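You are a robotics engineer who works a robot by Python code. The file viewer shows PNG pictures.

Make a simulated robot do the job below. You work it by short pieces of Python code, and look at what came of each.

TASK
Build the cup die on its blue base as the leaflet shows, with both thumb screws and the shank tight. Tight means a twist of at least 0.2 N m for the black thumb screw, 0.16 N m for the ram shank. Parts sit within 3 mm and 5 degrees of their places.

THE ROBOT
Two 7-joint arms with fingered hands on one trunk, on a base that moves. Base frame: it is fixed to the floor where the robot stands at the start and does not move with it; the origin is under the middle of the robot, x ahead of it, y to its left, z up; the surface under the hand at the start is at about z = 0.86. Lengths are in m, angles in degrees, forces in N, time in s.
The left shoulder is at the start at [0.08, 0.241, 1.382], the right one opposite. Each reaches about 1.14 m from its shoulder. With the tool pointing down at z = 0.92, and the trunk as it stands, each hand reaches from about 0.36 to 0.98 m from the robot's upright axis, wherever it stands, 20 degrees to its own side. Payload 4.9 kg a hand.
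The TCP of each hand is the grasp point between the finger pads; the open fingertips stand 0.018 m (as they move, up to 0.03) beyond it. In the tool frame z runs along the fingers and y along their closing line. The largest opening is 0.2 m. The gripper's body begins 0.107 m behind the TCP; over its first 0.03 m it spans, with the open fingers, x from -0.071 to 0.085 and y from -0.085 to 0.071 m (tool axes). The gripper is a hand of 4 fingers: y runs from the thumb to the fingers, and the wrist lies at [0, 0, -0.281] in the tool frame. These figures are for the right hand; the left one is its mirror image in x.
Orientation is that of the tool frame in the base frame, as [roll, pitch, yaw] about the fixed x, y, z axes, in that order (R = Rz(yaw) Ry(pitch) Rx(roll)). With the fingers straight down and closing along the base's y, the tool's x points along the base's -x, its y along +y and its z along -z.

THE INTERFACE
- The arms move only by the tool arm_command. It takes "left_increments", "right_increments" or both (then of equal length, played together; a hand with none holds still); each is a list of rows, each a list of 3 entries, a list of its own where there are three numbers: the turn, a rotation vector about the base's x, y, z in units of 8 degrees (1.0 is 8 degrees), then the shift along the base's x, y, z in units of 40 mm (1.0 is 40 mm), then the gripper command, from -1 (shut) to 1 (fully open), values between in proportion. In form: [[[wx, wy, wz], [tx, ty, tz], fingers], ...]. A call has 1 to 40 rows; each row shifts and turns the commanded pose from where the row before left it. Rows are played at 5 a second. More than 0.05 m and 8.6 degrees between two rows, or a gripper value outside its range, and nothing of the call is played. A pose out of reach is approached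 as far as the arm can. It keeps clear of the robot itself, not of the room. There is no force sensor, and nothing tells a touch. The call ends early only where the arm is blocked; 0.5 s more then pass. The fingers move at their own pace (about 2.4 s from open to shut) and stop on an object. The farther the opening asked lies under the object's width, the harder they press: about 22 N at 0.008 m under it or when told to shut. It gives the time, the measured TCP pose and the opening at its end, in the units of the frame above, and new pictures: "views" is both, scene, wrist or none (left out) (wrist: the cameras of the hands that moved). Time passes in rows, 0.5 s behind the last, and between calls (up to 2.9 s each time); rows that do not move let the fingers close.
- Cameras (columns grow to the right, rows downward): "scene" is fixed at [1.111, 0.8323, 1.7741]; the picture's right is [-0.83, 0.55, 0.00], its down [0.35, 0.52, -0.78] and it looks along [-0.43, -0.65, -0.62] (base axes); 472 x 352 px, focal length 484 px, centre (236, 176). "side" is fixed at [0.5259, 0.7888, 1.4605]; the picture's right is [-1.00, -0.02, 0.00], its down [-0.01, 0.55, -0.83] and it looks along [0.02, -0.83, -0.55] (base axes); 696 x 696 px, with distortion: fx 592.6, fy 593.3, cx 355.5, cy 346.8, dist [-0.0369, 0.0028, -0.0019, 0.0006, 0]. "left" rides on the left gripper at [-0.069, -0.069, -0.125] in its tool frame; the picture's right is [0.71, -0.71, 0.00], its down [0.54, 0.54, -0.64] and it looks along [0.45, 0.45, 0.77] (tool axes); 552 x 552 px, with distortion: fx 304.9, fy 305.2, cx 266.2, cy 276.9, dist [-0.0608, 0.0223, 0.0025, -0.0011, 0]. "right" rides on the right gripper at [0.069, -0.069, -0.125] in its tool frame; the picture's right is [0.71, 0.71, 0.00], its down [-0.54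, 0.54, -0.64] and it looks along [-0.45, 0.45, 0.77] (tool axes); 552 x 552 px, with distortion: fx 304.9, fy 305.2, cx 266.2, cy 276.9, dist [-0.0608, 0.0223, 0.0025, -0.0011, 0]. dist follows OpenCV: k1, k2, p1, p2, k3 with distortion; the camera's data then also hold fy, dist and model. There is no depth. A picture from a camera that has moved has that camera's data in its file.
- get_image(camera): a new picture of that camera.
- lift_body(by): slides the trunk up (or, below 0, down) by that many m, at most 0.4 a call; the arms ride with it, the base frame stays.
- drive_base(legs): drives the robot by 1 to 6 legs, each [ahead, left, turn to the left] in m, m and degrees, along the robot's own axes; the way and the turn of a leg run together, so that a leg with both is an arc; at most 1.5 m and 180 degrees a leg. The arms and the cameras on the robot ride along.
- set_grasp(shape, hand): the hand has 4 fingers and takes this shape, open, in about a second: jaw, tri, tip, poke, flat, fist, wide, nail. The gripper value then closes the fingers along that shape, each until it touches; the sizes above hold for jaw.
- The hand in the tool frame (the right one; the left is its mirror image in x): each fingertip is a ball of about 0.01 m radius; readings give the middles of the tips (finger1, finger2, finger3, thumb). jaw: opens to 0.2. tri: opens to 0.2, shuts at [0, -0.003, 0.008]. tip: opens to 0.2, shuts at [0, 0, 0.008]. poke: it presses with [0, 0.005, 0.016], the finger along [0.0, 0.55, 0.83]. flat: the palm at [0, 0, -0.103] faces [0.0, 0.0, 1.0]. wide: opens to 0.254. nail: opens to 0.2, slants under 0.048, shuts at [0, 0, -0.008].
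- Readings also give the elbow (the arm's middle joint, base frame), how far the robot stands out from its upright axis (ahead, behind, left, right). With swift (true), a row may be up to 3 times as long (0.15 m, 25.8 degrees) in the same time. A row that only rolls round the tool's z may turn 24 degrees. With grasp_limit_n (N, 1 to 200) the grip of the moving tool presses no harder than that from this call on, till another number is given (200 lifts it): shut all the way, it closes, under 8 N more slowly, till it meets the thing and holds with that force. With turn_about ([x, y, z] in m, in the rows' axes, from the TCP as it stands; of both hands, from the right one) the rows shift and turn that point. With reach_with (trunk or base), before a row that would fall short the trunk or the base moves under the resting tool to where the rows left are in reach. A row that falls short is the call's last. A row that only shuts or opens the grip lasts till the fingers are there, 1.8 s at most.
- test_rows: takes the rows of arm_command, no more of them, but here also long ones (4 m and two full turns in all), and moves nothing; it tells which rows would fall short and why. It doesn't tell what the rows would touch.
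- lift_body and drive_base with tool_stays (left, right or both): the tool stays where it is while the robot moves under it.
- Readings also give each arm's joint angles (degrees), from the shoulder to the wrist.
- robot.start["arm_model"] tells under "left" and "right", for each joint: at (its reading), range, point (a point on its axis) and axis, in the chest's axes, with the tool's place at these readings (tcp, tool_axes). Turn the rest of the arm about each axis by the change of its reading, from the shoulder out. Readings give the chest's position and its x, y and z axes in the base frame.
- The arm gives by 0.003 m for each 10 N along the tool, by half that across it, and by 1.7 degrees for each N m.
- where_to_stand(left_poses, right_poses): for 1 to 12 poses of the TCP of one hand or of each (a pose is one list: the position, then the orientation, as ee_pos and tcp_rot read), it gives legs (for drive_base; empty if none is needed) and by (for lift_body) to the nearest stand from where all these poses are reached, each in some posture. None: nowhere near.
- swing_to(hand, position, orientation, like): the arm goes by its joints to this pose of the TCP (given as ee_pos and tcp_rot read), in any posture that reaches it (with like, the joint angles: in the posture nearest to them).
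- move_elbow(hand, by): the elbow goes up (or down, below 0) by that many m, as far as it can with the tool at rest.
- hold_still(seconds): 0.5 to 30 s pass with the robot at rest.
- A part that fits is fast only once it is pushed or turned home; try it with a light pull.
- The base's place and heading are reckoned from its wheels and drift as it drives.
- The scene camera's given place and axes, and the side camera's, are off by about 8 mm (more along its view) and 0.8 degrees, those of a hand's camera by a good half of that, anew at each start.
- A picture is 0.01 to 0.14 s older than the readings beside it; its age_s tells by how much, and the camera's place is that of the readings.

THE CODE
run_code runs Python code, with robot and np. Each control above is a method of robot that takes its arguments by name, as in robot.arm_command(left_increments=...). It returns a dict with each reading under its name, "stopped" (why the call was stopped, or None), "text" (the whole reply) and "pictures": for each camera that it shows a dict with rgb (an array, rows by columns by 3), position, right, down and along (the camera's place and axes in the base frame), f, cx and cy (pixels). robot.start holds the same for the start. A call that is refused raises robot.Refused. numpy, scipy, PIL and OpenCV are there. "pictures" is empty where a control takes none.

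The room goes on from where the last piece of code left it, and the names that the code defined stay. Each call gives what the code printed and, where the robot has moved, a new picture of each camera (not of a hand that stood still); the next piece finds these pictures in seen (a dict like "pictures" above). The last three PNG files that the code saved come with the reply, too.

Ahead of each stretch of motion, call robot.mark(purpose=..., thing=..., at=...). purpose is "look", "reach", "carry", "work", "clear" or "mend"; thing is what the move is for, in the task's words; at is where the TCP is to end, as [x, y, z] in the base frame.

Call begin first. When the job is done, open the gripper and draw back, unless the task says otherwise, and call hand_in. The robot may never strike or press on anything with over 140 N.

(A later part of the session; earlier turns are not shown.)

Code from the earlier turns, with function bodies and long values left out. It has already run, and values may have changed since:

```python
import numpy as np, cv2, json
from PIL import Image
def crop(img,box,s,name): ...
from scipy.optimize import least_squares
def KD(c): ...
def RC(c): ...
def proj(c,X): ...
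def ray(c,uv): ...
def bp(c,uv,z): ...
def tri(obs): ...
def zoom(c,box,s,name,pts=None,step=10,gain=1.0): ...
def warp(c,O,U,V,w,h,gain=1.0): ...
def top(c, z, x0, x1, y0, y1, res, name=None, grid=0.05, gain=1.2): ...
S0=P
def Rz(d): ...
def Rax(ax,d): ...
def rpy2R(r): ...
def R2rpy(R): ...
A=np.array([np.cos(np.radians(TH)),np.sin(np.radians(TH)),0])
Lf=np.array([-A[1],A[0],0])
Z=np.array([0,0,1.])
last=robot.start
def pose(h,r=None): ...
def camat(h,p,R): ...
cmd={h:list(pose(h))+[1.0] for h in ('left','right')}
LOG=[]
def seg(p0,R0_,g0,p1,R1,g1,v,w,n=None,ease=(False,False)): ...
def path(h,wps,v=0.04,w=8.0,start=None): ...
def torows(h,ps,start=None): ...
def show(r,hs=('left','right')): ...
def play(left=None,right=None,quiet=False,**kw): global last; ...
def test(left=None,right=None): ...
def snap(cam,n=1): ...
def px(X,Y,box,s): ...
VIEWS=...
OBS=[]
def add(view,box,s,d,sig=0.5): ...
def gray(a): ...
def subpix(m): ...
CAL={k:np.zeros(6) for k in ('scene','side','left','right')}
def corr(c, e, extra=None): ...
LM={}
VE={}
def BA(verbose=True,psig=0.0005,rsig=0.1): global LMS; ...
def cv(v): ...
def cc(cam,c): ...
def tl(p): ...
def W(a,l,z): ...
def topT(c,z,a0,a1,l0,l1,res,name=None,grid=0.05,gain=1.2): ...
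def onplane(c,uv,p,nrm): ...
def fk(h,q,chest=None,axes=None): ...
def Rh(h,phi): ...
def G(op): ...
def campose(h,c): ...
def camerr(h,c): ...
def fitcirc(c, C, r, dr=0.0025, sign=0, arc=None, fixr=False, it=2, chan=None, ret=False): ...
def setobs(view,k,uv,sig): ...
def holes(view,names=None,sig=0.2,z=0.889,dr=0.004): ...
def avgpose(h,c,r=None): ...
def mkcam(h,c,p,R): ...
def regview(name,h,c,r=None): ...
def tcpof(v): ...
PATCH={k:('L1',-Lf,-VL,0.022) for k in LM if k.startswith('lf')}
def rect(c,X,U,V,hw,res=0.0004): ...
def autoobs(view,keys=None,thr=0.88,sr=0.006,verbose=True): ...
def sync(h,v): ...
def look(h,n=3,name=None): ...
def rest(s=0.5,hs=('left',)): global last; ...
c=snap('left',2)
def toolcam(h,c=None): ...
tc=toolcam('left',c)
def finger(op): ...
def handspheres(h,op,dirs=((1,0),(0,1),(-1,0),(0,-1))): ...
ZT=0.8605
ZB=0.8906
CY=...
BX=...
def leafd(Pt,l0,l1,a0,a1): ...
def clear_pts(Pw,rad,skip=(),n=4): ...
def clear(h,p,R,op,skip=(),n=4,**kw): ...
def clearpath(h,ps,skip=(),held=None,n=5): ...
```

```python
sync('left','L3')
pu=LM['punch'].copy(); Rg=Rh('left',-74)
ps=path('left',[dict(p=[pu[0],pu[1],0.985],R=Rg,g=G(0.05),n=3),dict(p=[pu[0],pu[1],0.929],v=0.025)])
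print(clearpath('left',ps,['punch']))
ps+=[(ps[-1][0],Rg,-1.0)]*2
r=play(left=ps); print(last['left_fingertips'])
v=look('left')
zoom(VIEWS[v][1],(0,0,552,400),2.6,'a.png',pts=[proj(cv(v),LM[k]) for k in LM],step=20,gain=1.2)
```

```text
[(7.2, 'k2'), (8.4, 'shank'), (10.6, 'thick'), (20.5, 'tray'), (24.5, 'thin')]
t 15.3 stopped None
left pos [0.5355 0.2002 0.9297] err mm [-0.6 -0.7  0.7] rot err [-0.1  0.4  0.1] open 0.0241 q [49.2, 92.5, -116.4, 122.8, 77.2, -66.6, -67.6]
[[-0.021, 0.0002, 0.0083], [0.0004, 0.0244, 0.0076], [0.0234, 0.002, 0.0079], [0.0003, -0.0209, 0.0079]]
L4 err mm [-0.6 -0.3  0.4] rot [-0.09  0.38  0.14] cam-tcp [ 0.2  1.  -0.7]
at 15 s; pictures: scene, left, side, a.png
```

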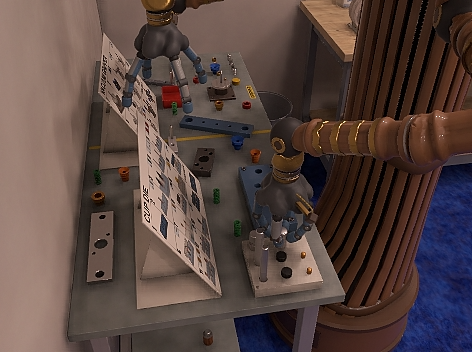

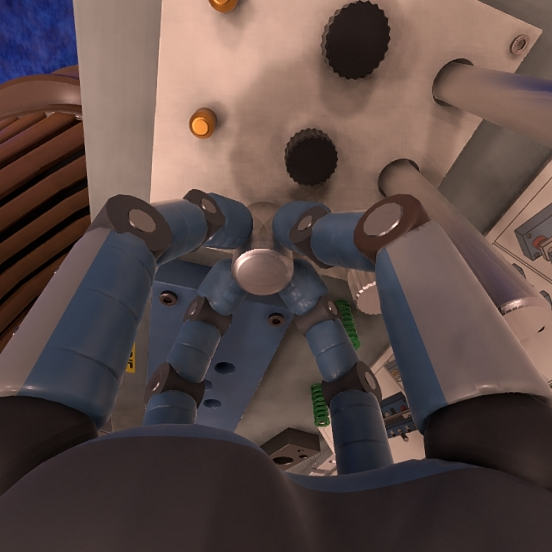

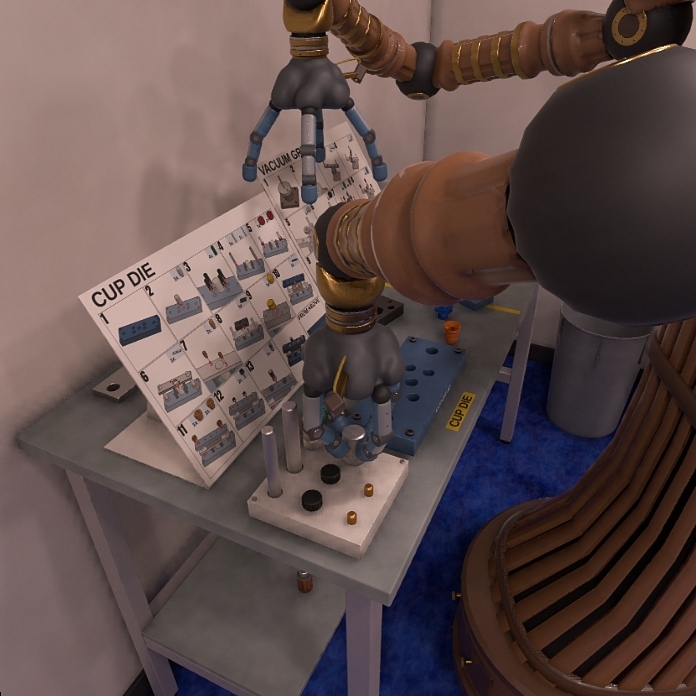

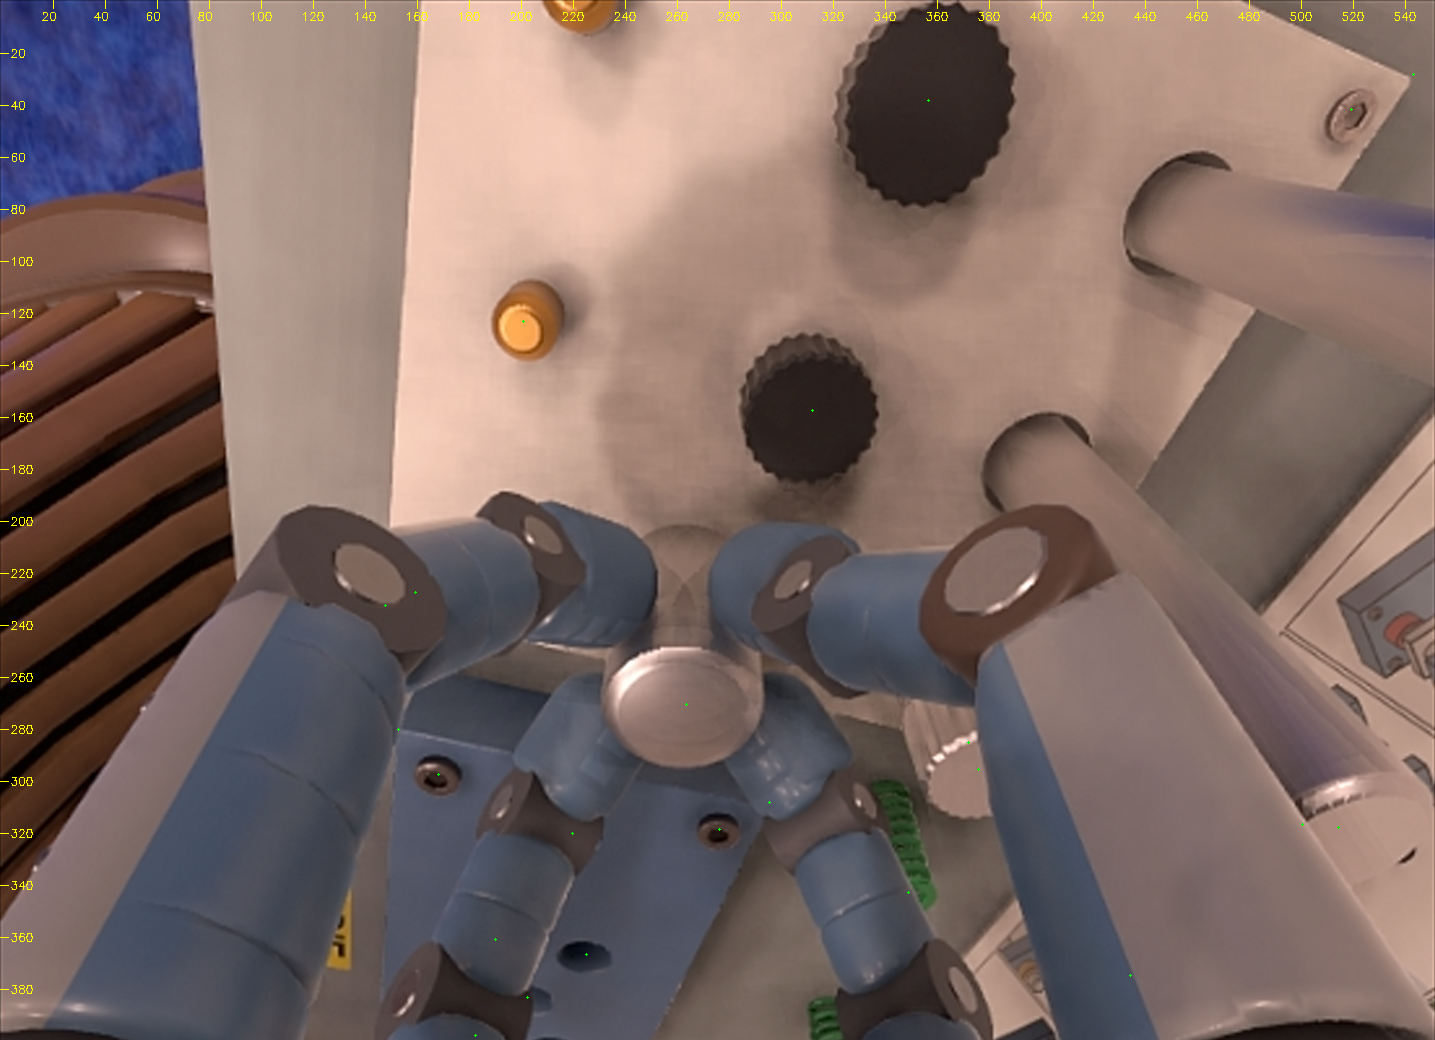

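```python
c=cv('L4')
for k,r_,dr in (('k1',0.012,0.002),('k2',0.012,0.002)):
    pass
add('L4',(0,0),2.6,dict(d2=(520,328),k1=(930,103),k2=(812,418),tb=(1353,116),t_bl=(1409,79),punch=(683,703),s_fl=(438,775),s_bl=(718,830)),sig=0.7)
holes('L4',['hL'],dr=0.003,sig=0.3)
BA()
for k in ('punch','hC','hL','hR','thin','thick','shank','k1','k2','d1','d2','S1','S2'): print(k,tl(LM[k]),np.round(LMS[k]*1000,1))
p,R=tcpof('L4'); print('punch in tool',R.T@(LM['punch']-p))
hC=LM['hC'].copy()
robot.mark(purpose='carry',thing='punch',at=[hC[0],hC[1],0.93])
ps=path('left',[dict(d=[0,0,0.035],v=0.014),dict(d=[0,0,0.025]-0.02*Lf,v=0.03),dict(p=[hC[0],hC[1],0.982],R=Rh('left',-60),v=0.04)])
print(clearpath('left',ps,['punch']))
r=play(left=ps); print(last['left_opening'],last['left_fingertips'])
v=look('left'); s=snap('side',3)
zoom(VIEWS[v][1],(130,100,400,370),4,'a.png',pts=[proj(cv(v),LM[k]) for k in LM],step=20,gain=1.2)
zoom(s,(340,280,480,420),7,'b.png',gain=1.3)
```

```text
L4 hL [0.0001 0.0984 0.8906] dia 18.1 e 0.13
scene [ 2.5 -5.  10.6] [0.08 0.87 0.35] sd [3.3 3.  3.9] [0.14 0.16 0.15]
side [ 3.6  0.5 -6.3] [0.23 0.07 0.36] sd [2.1 2.3 2.6] [0.12 0.15 0.12]
left [1.4 2.2 0.2] [-0.16  0.22  0.13] sd [0.7 1.2 1.3] [0.11 0.14 0.12]
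right [-1.5 -0.8 -7.3] [-0.46  0.16  0.1 ] sd [1.9 1.6 2.1] [0.16 0.19 0.19]
side rms 0.16 VE   []
scene rms 0.24 VE   []
L0 rms 0.19 VE [ 0.1  0.  -0.1] [-0.   -0.01  0.01] []
R0 rms 0.13 VE [-0.  -0.1  0. ] [ 0.04 -0.02  0.  ] []
L1 rms 0.13 VE [-0.   0.3  0. ] [0.02 0.03 0.08] []
L2 rms 0.12 VE [ 0.1 -0.3 -0.2] [-0.01  0.01 -0.1 ] []
L3 rms 0.21 VE [-0.2 -0.3  0.1] [-0.04 -0.02  0.03] []
L4 rms 0.49 VE [0.1 0.4 0. ] [0.   0.02 0.  ] []
punch [0.009  0.1948 0.9373] [0.5 0.6 1.9]
hC [-0.     -0.0016  0.8904] [0.8 0.9 1.9]
hL [-0.0002  0.0986  0.8904] [0.6 0.7 1.9]
hR [ 0.0002 -0.1019  0.8904] [1.1 1.3 1.9]
thin [0.0741 0.2942 0.996 ] [0.5 0.5 1.8]
thick [0.0739 0.2439 0.996 ] [0.5 0.5 1.8]
shank [0.074  0.1932 0.9354] [0.5 0.5 1.9]
k1 [0.0194 0.2944 0.9053] [0.5 0.6 1.9]
k2 [0.0197 0.2442 0.9053] [0.5 0.5 1.9]
d1 [-0.0354  0.2936  0.9031] [0.6 0.6 1.9]
d2 [-0.0355  0.2442  0.9031] [0.6 0.6 1.9]
S1 [0.103  0.1153 0.9037] [0.6 0.6 2. ]
S2 [ 0.1376 -0.0199  0.9039] [0.9 1.1 1.9]
punch in tool [ 0.0003 -0.0002 -0.0079]
[(13.9, 'thick'), (17.2, 'shank'), (18.4, 'k2'), (23.0, 'tray'), (39.1, 'd2')]
t 18.5 stopped None
left pos [0.4464 0.0255 0.9807] err mm [ 0.2 -0.4 -1.3] rot err [-0.   0.1  0. ] open 0.0241 q [28.7, 90.9, -109.3, 130.3, 77.8, -74.9, -26.3]
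0.0241 [[-0.0202, 0.0002, 0.0066], [-0.0007, 0.0242, 0.008], [0.0231, -0.0006, 0.0086], [-0.0003, -0.0197, 0.0082]]
L5 err mm [-0.  -0.9 -1.2] rot [-0.05  0.12  0.01] cam-tcp [-0.4 -1.2  0.2]
Traceback (most recent call last):
  File "code22", line 16, in <module>
    zoom(VIEWS[v][1],(130,100,400,370),4,'a.png',pts=[proj(cv(v),LM[k]) for k in LM],step=20,gain=1.2)
    ~~~~^^^^^^^^^^^^^^^^^^^^^^^^^^^^^^^^^^^^^^^^^^^^^^^^^^^^^^^^^^^^^^^^^^^^^^^^^^^^^^^^^^^^^^^^^^^^^^
  File "code2", line 47, in zoom
    cv2.circle(out,(int(round((p[0]-x0+0.5)*s-0.5)),int(round((p[1]-y0+0.5)*s-0.5))),1,(0,255,0),-1)
    ~~~~~~~~~~^^^^^^^^^^^^^^^^^^^^^^^^^^^^^^^^^^^^^^^^^^^^^^^^^^^^^^^^^^^^^^^^^^^^^^^^^^^^^^^^^^^^^^
cv2.error: OpenCV(4.12.0) :-1: error: (-5:Bad argument) in function 'circle'
> Overload resolution failed:
>  - Can't parse 'center'. Sequence item with index 0 has a wrong type
>  - Can't parse 'center'. Sequence item with index 0 has a wrong type
at 18 s; pictures: scene, left, side
```

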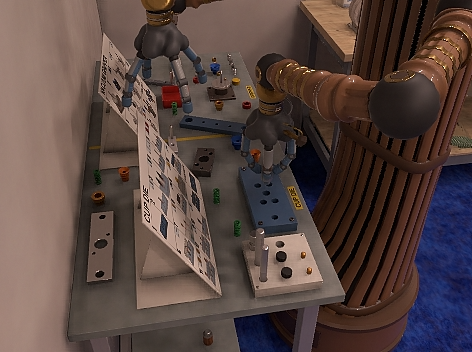

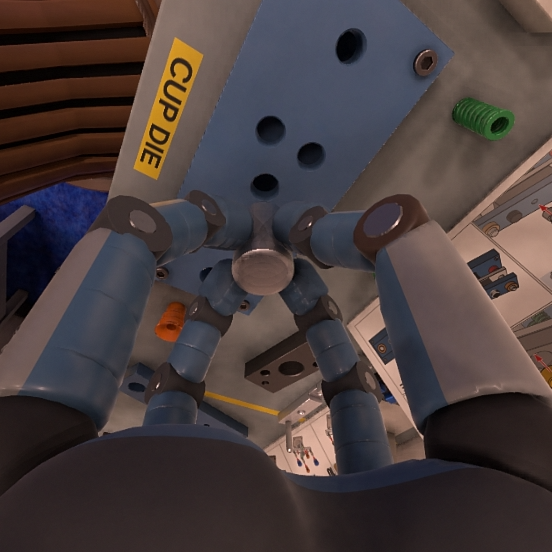

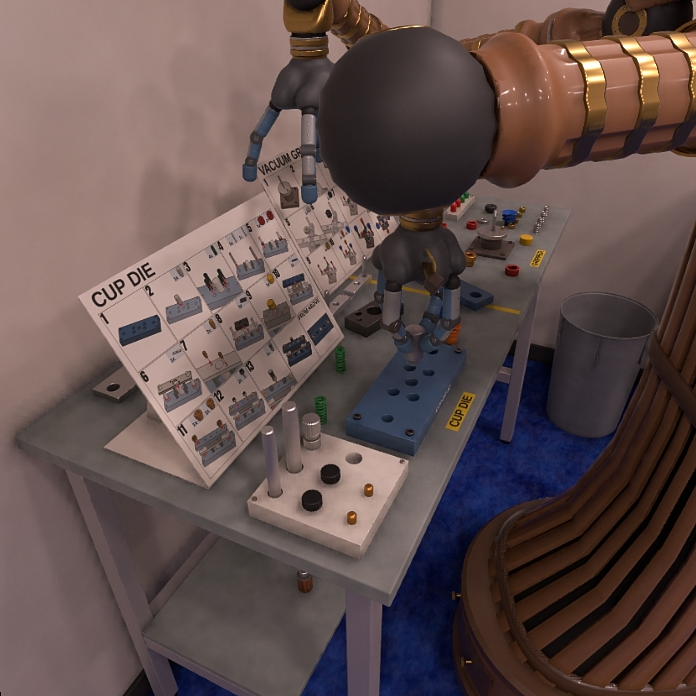

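```python
_zoom=zoom
def zoom(c,box,s,name,pts=None,step=20,gain=1.25):
    if pts is not None: pts=[p for p in pts if np.all(np.isfinite(p)) and np.abs(p).max()<3000]
    return _zoom(c,box,s,name,pts,step,gain)
def circ(C,r,n=60,U=None,V=None):
    U=A if U is None else U; V=Lf if V is None else V
    t=np.linspace(0,2*np.pi,n,endpoint=False); return np.array(C)+r*(np.cos(t)[:,None]*U+np.sin(t)[:,None]*V)
pp=holes('L5',['hC','hL','hbl','hfl'],dr=0.003)
autoobs('L5'); BA(False)
c=cv('L5'); p,R=tcpof('L5'); print('tcp',tl(p),'hC',tl(LM['hC']))
top_=p+R@np.array([0.0003,-0.0002,-0.0079])
C,r_,e,pp2=fitcirc(c,top_-0.003*Z,0.015,0.002,arc=(-150,30),ret=True); print('punch',tl(C),r_,e)
zoom(c,(190,140,340,320),7,'a.png',pts=list(pp2)+pp+list(proj(c,circ(top_-0.047*Z,0.015))))
s=cc('side',s)
zoom(s,(370,300,470,410),10,'b.png',pts=list(proj(s,circ(top_-0.047*Z,0.015,30)))+list(proj(s,circ(top_-0.067*Z,0.009,20))),step=10,gain=1.5)
Ct,r_,e=fitcirc(s,W(0.009,0.194,0.89),0.01,0.003); print('tray hole',tl(Ct),r_*2)
```

```text
L5 hC [ 0.0006 -0.0013  0.8904] dia 21.5 e 0.19
L5 hL [0.0006 0.0996 0.8904] dia 17.5 e 0.14
L5 hbl [0.0176 0.0352 0.8904] dia 20.0 e 0.1
L5 hfl [-0.0163  0.0354  0.8904] dia 18.9 e 0.16
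L5 []
tcp [ 0.0001 -0.0027  0.9803] hC [ 0.0003 -0.001   0.8914]
punch [ 0.0013 -0.0041  0.9852] 0.016038508432342002 0.00015114411105198182
tray hole [0.01   0.1938 0.89  ] 0.023070123649521285
at 18 s; pictures: a.png, b.png
```

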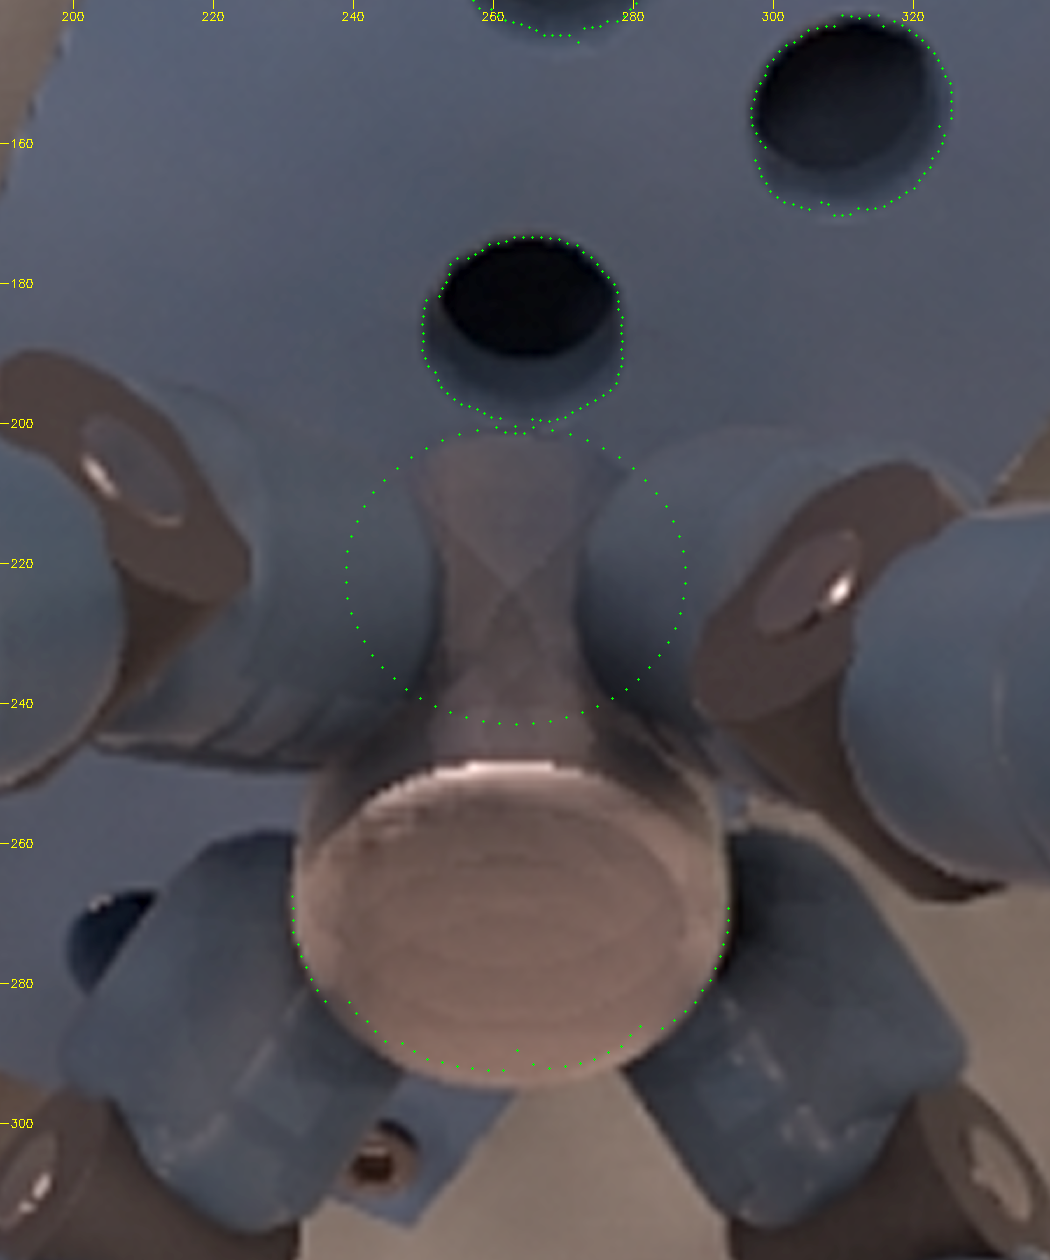

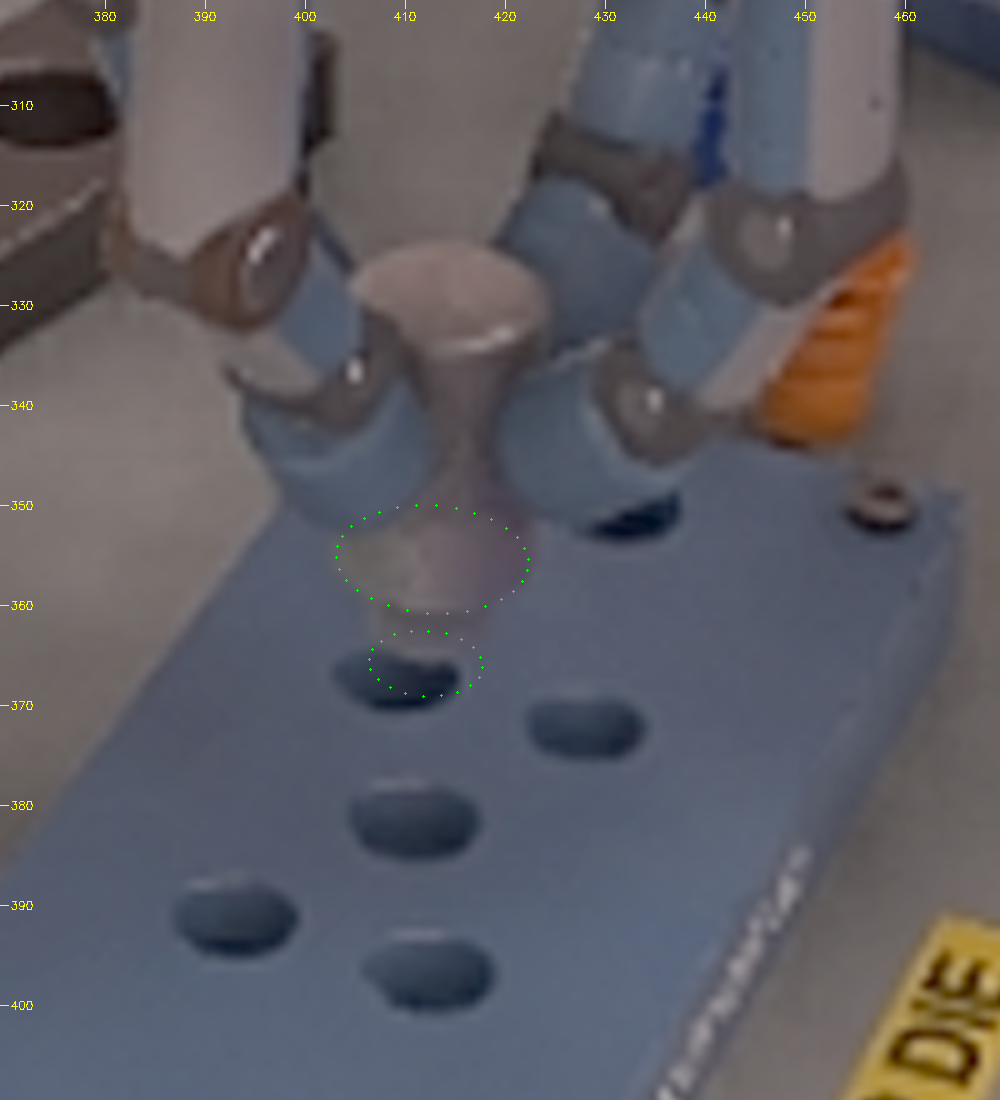

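```python
sync('left','L5')
p,R=tcpof('L5')
off=W(0.0001,-0.003,0)[:2]-p[:2]
tgt=LM['hC'][:2]-off
ps=path('left',[dict(p=[*tgt,0.953],v=0.012),dict(p=[*tgt,0.930],v=0.005)])
r=play(left=ps); print(last['left_opening'],last['left_fingertips'])
v=look('left'); s=cc('side',snap('side',3))
zoom(VIEWS[v][1],(190,140,340,320),6,'a.png')
zoom(s,(370,320,470,410),10,'b.png',pts=list(proj(s,circ(LM['hC'],0.016,30))),step=10,gain=1.5)
```

```text
t 21.0 stopped None
left pos [0.4479 0.0278 0.9305] err mm [1.  1.2 0.5] rot err [ 0.1  0.  -0.1] open 0.0241 q [28.3, 86.9, -114.0, 127.7, 72.3, -73.3, -26.9]
0.0241 [[-0.0202, 0.0002, 0.0066], [-0.0007, 0.0242, 0.008], [0.0231, -0.0006, 0.0086], [-0.0003, -0.0197, 0.0082]]
L6 err mm [0.9 0.7 1.2] rot [ 0.08  0.05 -0.06] cam-tcp [-0.2 -1.1  1.8]
at 21 s; pictures: scene, left, side, a.png, b.png
```

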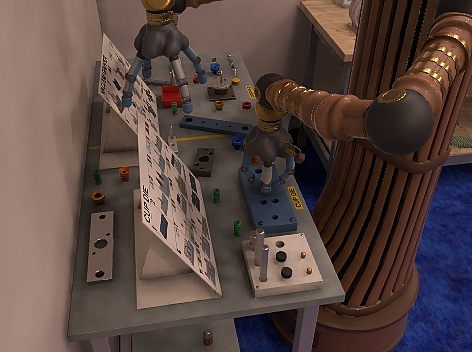

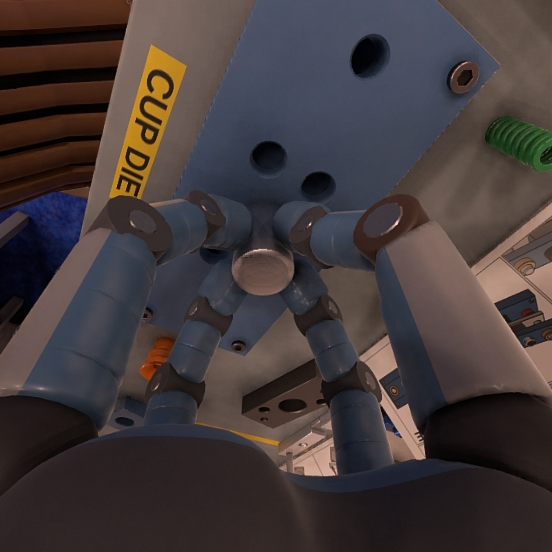

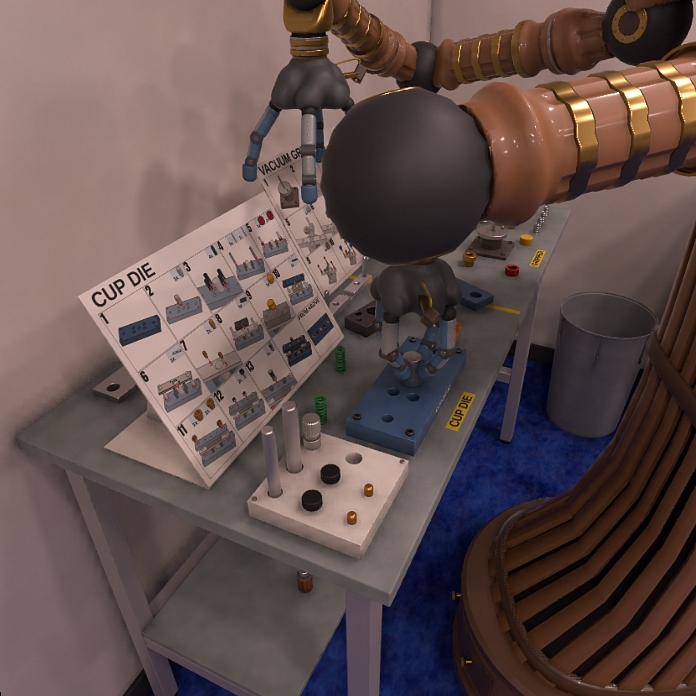

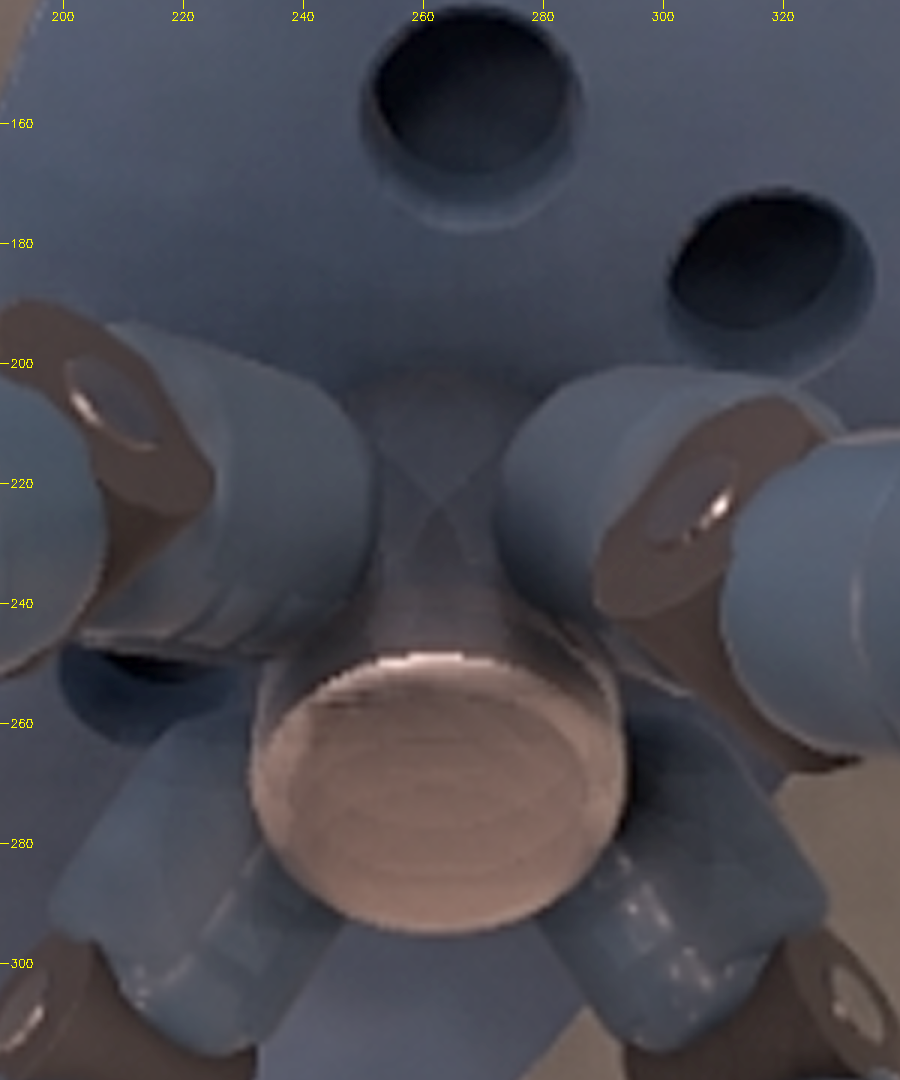

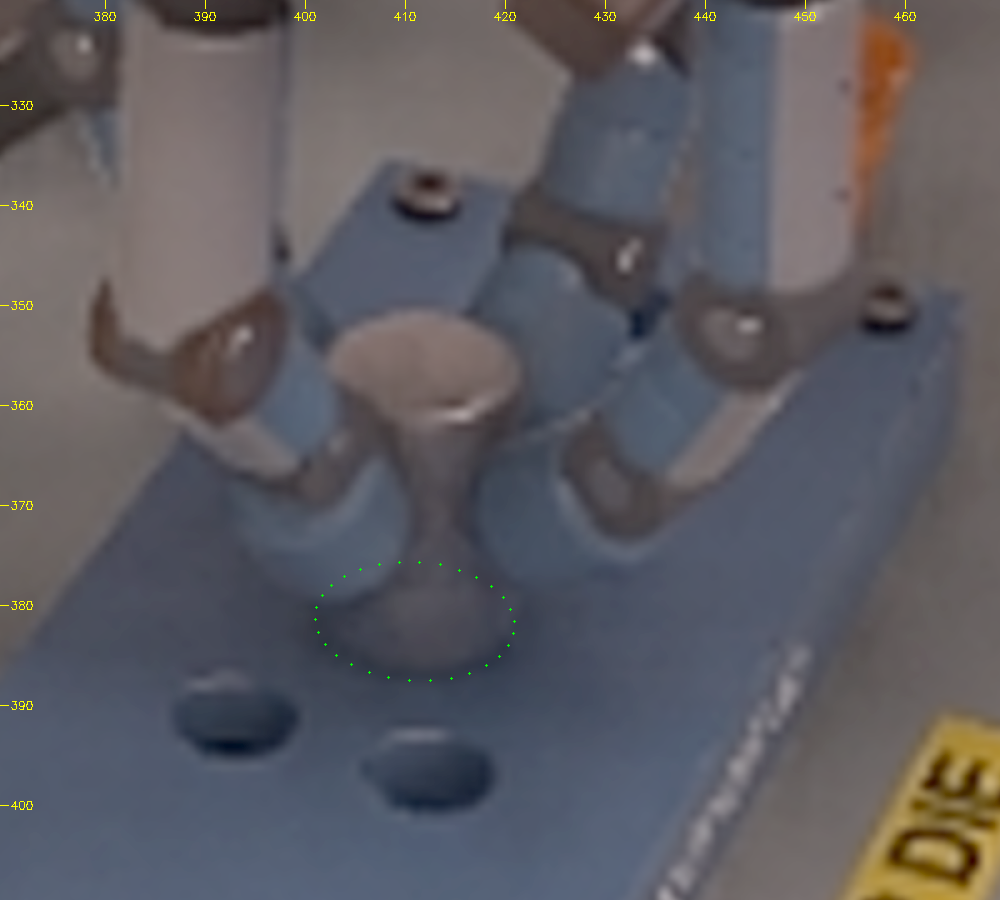

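```python
def pnp(v,psig=0.0006,rsig=0.1,verbose=True):
    ob=[o for o in OBS if o[0]==v and o[1] in LM]; h,c0=VIEWS[v]
    if not ob: VE[v]=np.zeros(6); return tcpof(v)
    X=np.array([LM[o[1]] for o in ob]); uv=np.array([o[2] for o in ob]); sg=np.array([o[3] for o in ob])
    def f(e):
        d=(proj(corr(c0,CAL[h],e),X)-uv)/sg[:,None]; d=d/np.sqrt(np.sqrt(1+(d/2)**2))
        return np.concatenate([d.ravel(),e[:3]/psig,e[3:]/np.radians(rsig)])
    s=least_squares(f,np.zeros(6),x_scale=0.001); VE[v]=s.x
    p,R=tcpof(v)
    if verbose: print(v,'n',len(ob),'rms',round(float(np.sqrt(np.mean((proj(cv(v),X)-uv)**2))),2),'VE',np.round(s.x[:3]*1000,1),np.round(np.degrees(s.x[3:]),2),'tcp',tl(p),'vs cmd',np.round((tl(p)-tl(cmd[h][0]))*1000,1))
    return p,R
def addpatch(k,view,X,U,V,hw):
    setobs(view,k,proj(cv(view),X),0.25); LM[k]=np.array(X); PATCH[k]=(view,U,V,hw)
addpatch('lab1','L5',W(-0.087,0.025,ZT),-Lf,-A,0.014); addpatch('lab2','L5',W(-0.087,-0.015,ZT),-Lf,-A,0.014)
for k in ('s_bl',): PATCH[k]=('L5',-Lf,-A,0.008); 
setobs('L5','s_bl',proj(cv('L5'),LM['s_bl']),1.0)
for v in ('L2','side'): autoobs(v,['lab1','lab2'],thr=0.8)
def locate(v,hs=(),verbose=True):
    c=cv(v)
    for k in hs:
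        C,r_,e=fitcirc(c,LM[k],{'hL':0.0087,'hC':0.0107,'hR':0.0107}.get(k,0.01),0.0025,sign=1,it=3)
        if e<0.00025: setobs(v,k,proj(c,C),0.3)
    autoobs(v,verbose=False); return pnp(v,verbose=verbose)
locate('L6',['hL','hbl','hfl'])
robot.mark(purpose='work',thing='punch',at=[*tgt,0.929])
r=play(left=path('left',[dict(d=[0,0,-0.007],n=3,ease=False),dict(hold=1)])); print(last['left_opening'],last['left_fingertips'])
v=look('left'); locate(v,['hL','hbl','hfl'])
zoom(VIEWS[v][1],(190,140,340,320),6,'a.png')
```

```text
L2 [('lab2', 0.82, [0.0, 0.2])]
side [('lab1', 0.93, [0.9, -0.3]), ('lab2', 0.92, [0.8, -0.4])]
L6 n 6 rms 0.42 VE [-0.7 -0.3  0.7] [-0.03 -0.04 -0.01] tcp [ 0.0003 -0.0002  0.932 ] vs cmd [0.  0.5 2. ]
t 21.9 stopped None
left pos [0.4461 0.0276 0.9287] err mm [-0.8  1.   5.7] rot err [-0.  -0.1 -0.1] open 0.0241 q [28.2, 87.0, -114.4, 127.6, 72.0, -72.9, -26.7]
0.0241 [[-0.0202, 0.0002, 0.0066], [-0.0007, 0.0242, 0.008], [0.0219, 0.0007, 0.0089], [-0.0003, -0.0197, 0.0082]]
L7 err mm [-0.9  1.2  6.5] rot [-0.03 -0.12 -0.09] cam-tcp [-0.2  0.6  2.1]
L7 n 6 rms 0.21 VE [ 0.5 -0.4  0.3] [-0.05 -0.09  0.03] tcp [-0.0001 -0.0001  0.93  ] vs cmd [-0.4  0.6  7. ]
at 22 s; pictures: scene, side, a.png
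```

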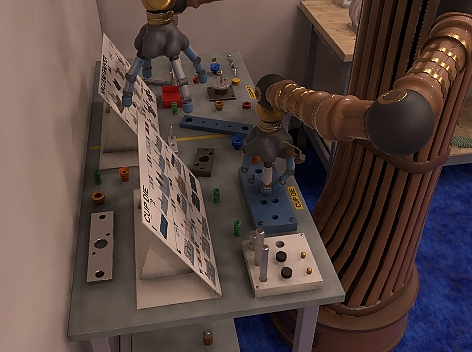

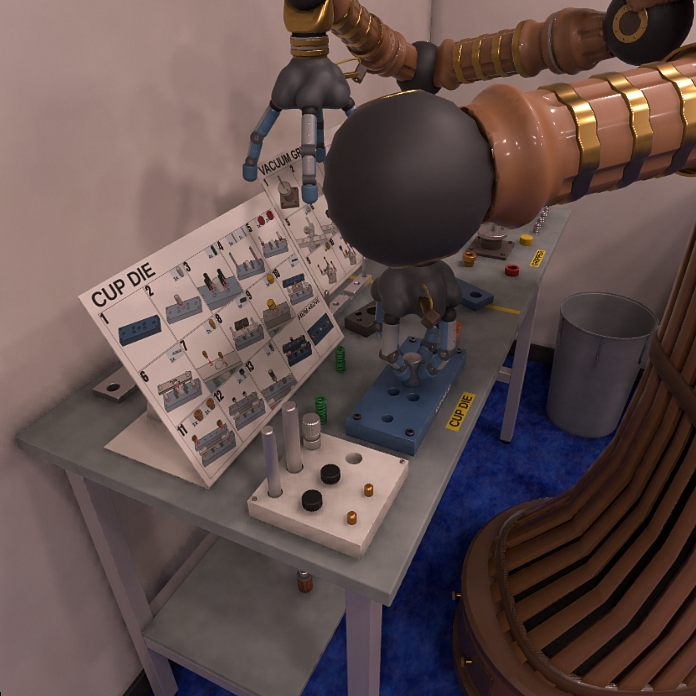

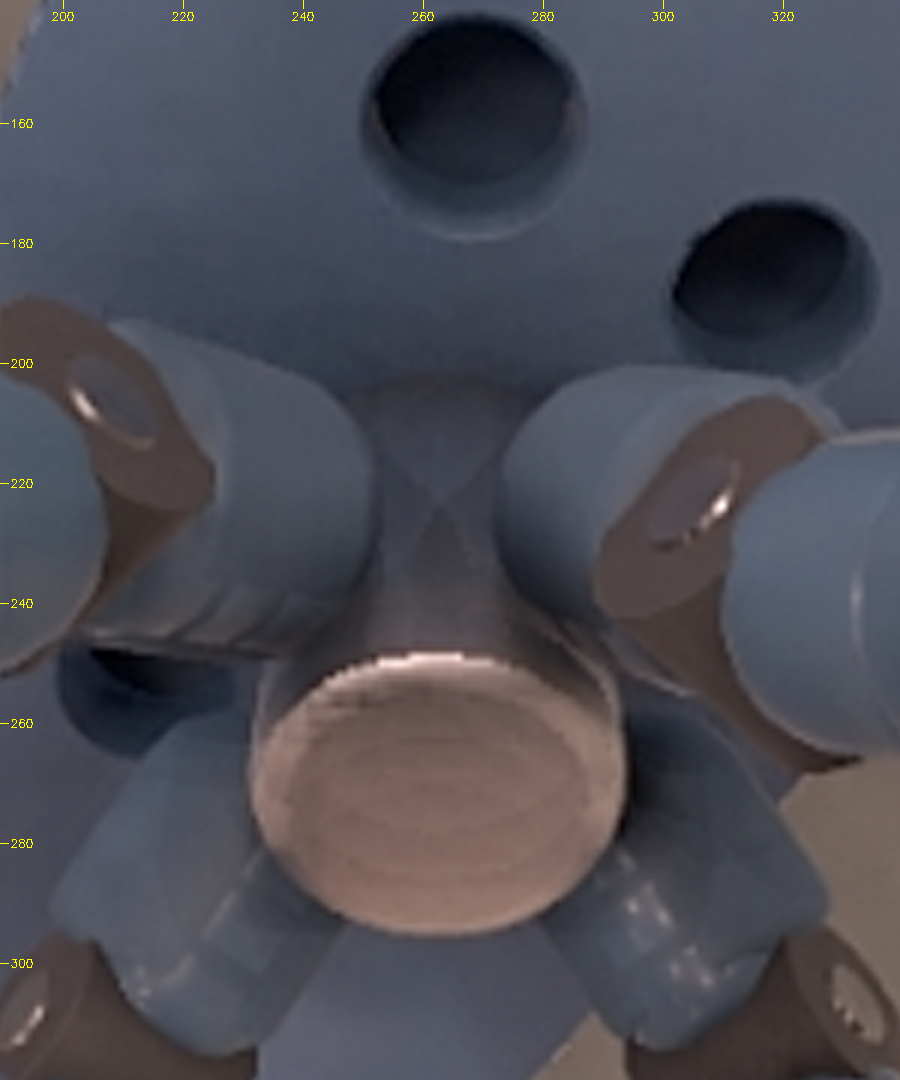

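```python
r=play(left=path('left',[dict(d=[0,0,0.009],n=2,ease=False),dict(hold=1)])); print(last['left_opening'],last['left_fingertips'])
v=look('left'); locate(v,['hL','hbl','hfl'])
zoom(VIEWS[v][1],(190,140,340,320),6,'a.png')
```

```text
t 22.9 stopped None
left pos [0.4485 0.0279 0.9333] err mm [1.6 1.3 1.3] rot err [ 0.   0.1 -0. ] open 0.024 q [28.3, 87.3, -114.0, 127.8, 72.6, -73.0, -26.8]
0.024 [[-0.0202, 0.0002, 0.0066], [-0.0007, 0.0242, 0.008], [0.0228, 0.0009, 0.0071], [-0.0003, -0.0197, 0.0082]]
L8 err mm [0.8 1.3 1.6] rot [ 0.07  0.07 -0.05] cam-tcp [-2.2  0.2  0.6]
L8 n 6 rms 0.4 VE [-0.6 -0.5 -0.2] [-0.04 -0.06  0.02] tcp [0.0003 0.0001 0.9335] vs cmd [-0.   0.8  1.5]
at 23 s; pictures: scene, left, side, a.png
```

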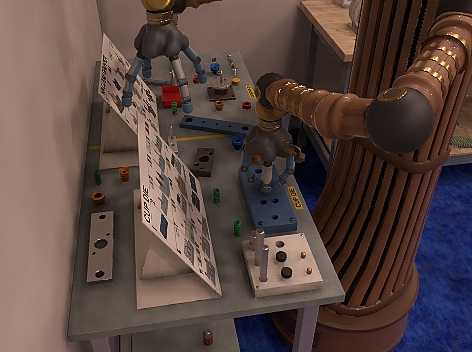

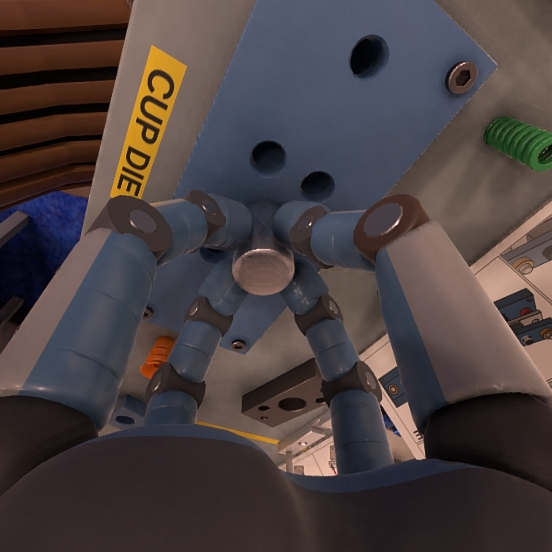

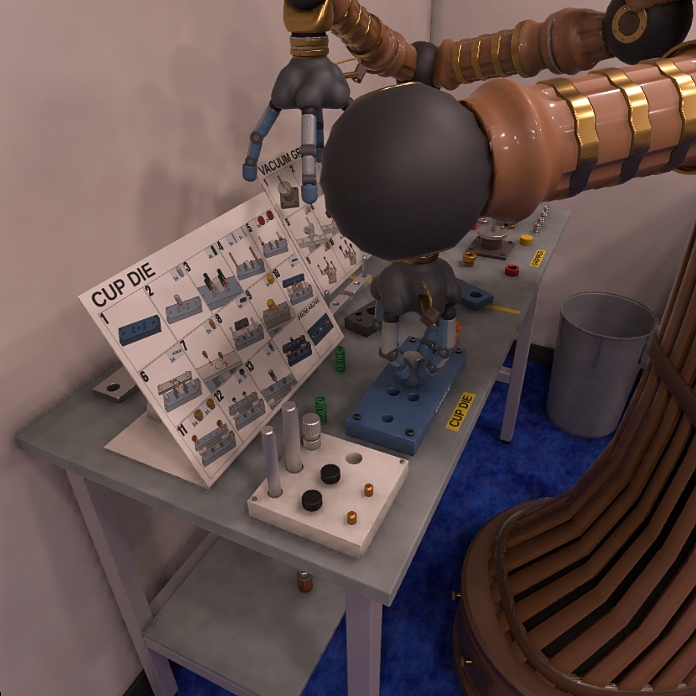

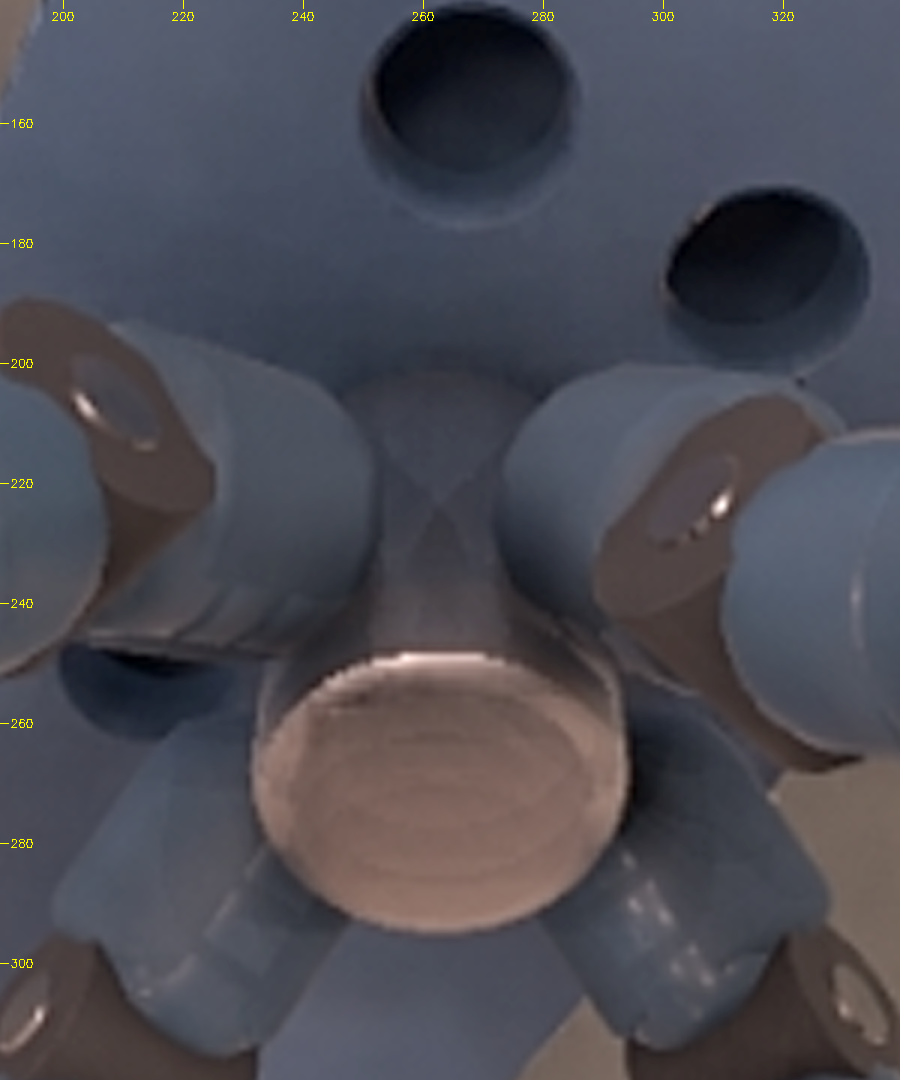

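```python
r=play(left=path('left',[dict(d=[0,0,-0.0155],n=4,ease=False),dict(hold=2)])); print(last['left_opening'],last['left_fingertips'])
v=look('left'); locate(v,['hL','hbl','hfl'])
a=zoom(VIEWS[v][1],(190,140,340,320),5,None)
r=play(left=path('left',[dict(d=[0,0,0.0145],n=3,ease=False),dict(hold=1)])); print(last['left_opening'],last['left_fingertips'])
v=look('left'); locate(v,['hL','hbl','hfl'])
Image.fromarray(np.hstack([a,zoom(VIEWS[v][1],(190,140,340,320),5,None)])).save('a.png')
```

```text
t 24.2 stopped None
left pos [0.4475 0.0279 0.9286] err mm [ 0.6  1.3 12.1] rot err [ 0.  -0.2 -0. ] open 0.0249 q [28.3, 86.8, -114.4, 127.5, 71.8, -72.9, -26.9]
0.0249 [[-0.0202, 0.0002, 0.0066], [-0.0004, 0.0236, 0.0072], [0.0218, 0.0008, 0.0074], [-0.0003, -0.0197, 0.0082]]
L9 err mm [-0.3  1.1 12.6] rot [ 0.   -0.16 -0.02] cam-tcp [-2.5 -0.5  1.2]
L9 n 6 rms 0.29 VE [ 0.2 -0.3 -0.1] [-0.04 -0.11 -0.  ] tcp [ 0.0001 -0.      0.929 ] vs cmd [-0.2  0.7 12.5]
t 25.5 stopped None
left pos [0.4466 0.0282 0.9335] err mm [-0.3  1.6  2.5] rot err [ 0.1  0.  -0.1] open 0.0247 q [28.3, 87.0, -113.9, 127.7, 72.3, -73.3, -26.8]
0.0247 [[-0.0202, 0.0002, 0.0066], [0.0011, 0.0244, 0.0079], [0.0219, 0.001, 0.0077], [-0.0003, -0.0197, 0.0082]]
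L10 err mm [-0.4  1.   2. ] rot [ 0.12  0.04 -0.06] cam-tcp [-0.3 -1.3 -1.2]
L10 n 6 rms 0.41 VE [ 0.1 -0.7 -0.9] [-0.03 -0.14  0.01] tcp [ 0.0002 -0.0005  0.9322] vs cmd [-0.1  0.2  1.2]
at 25 s; pictures: scene, side, a.png
```

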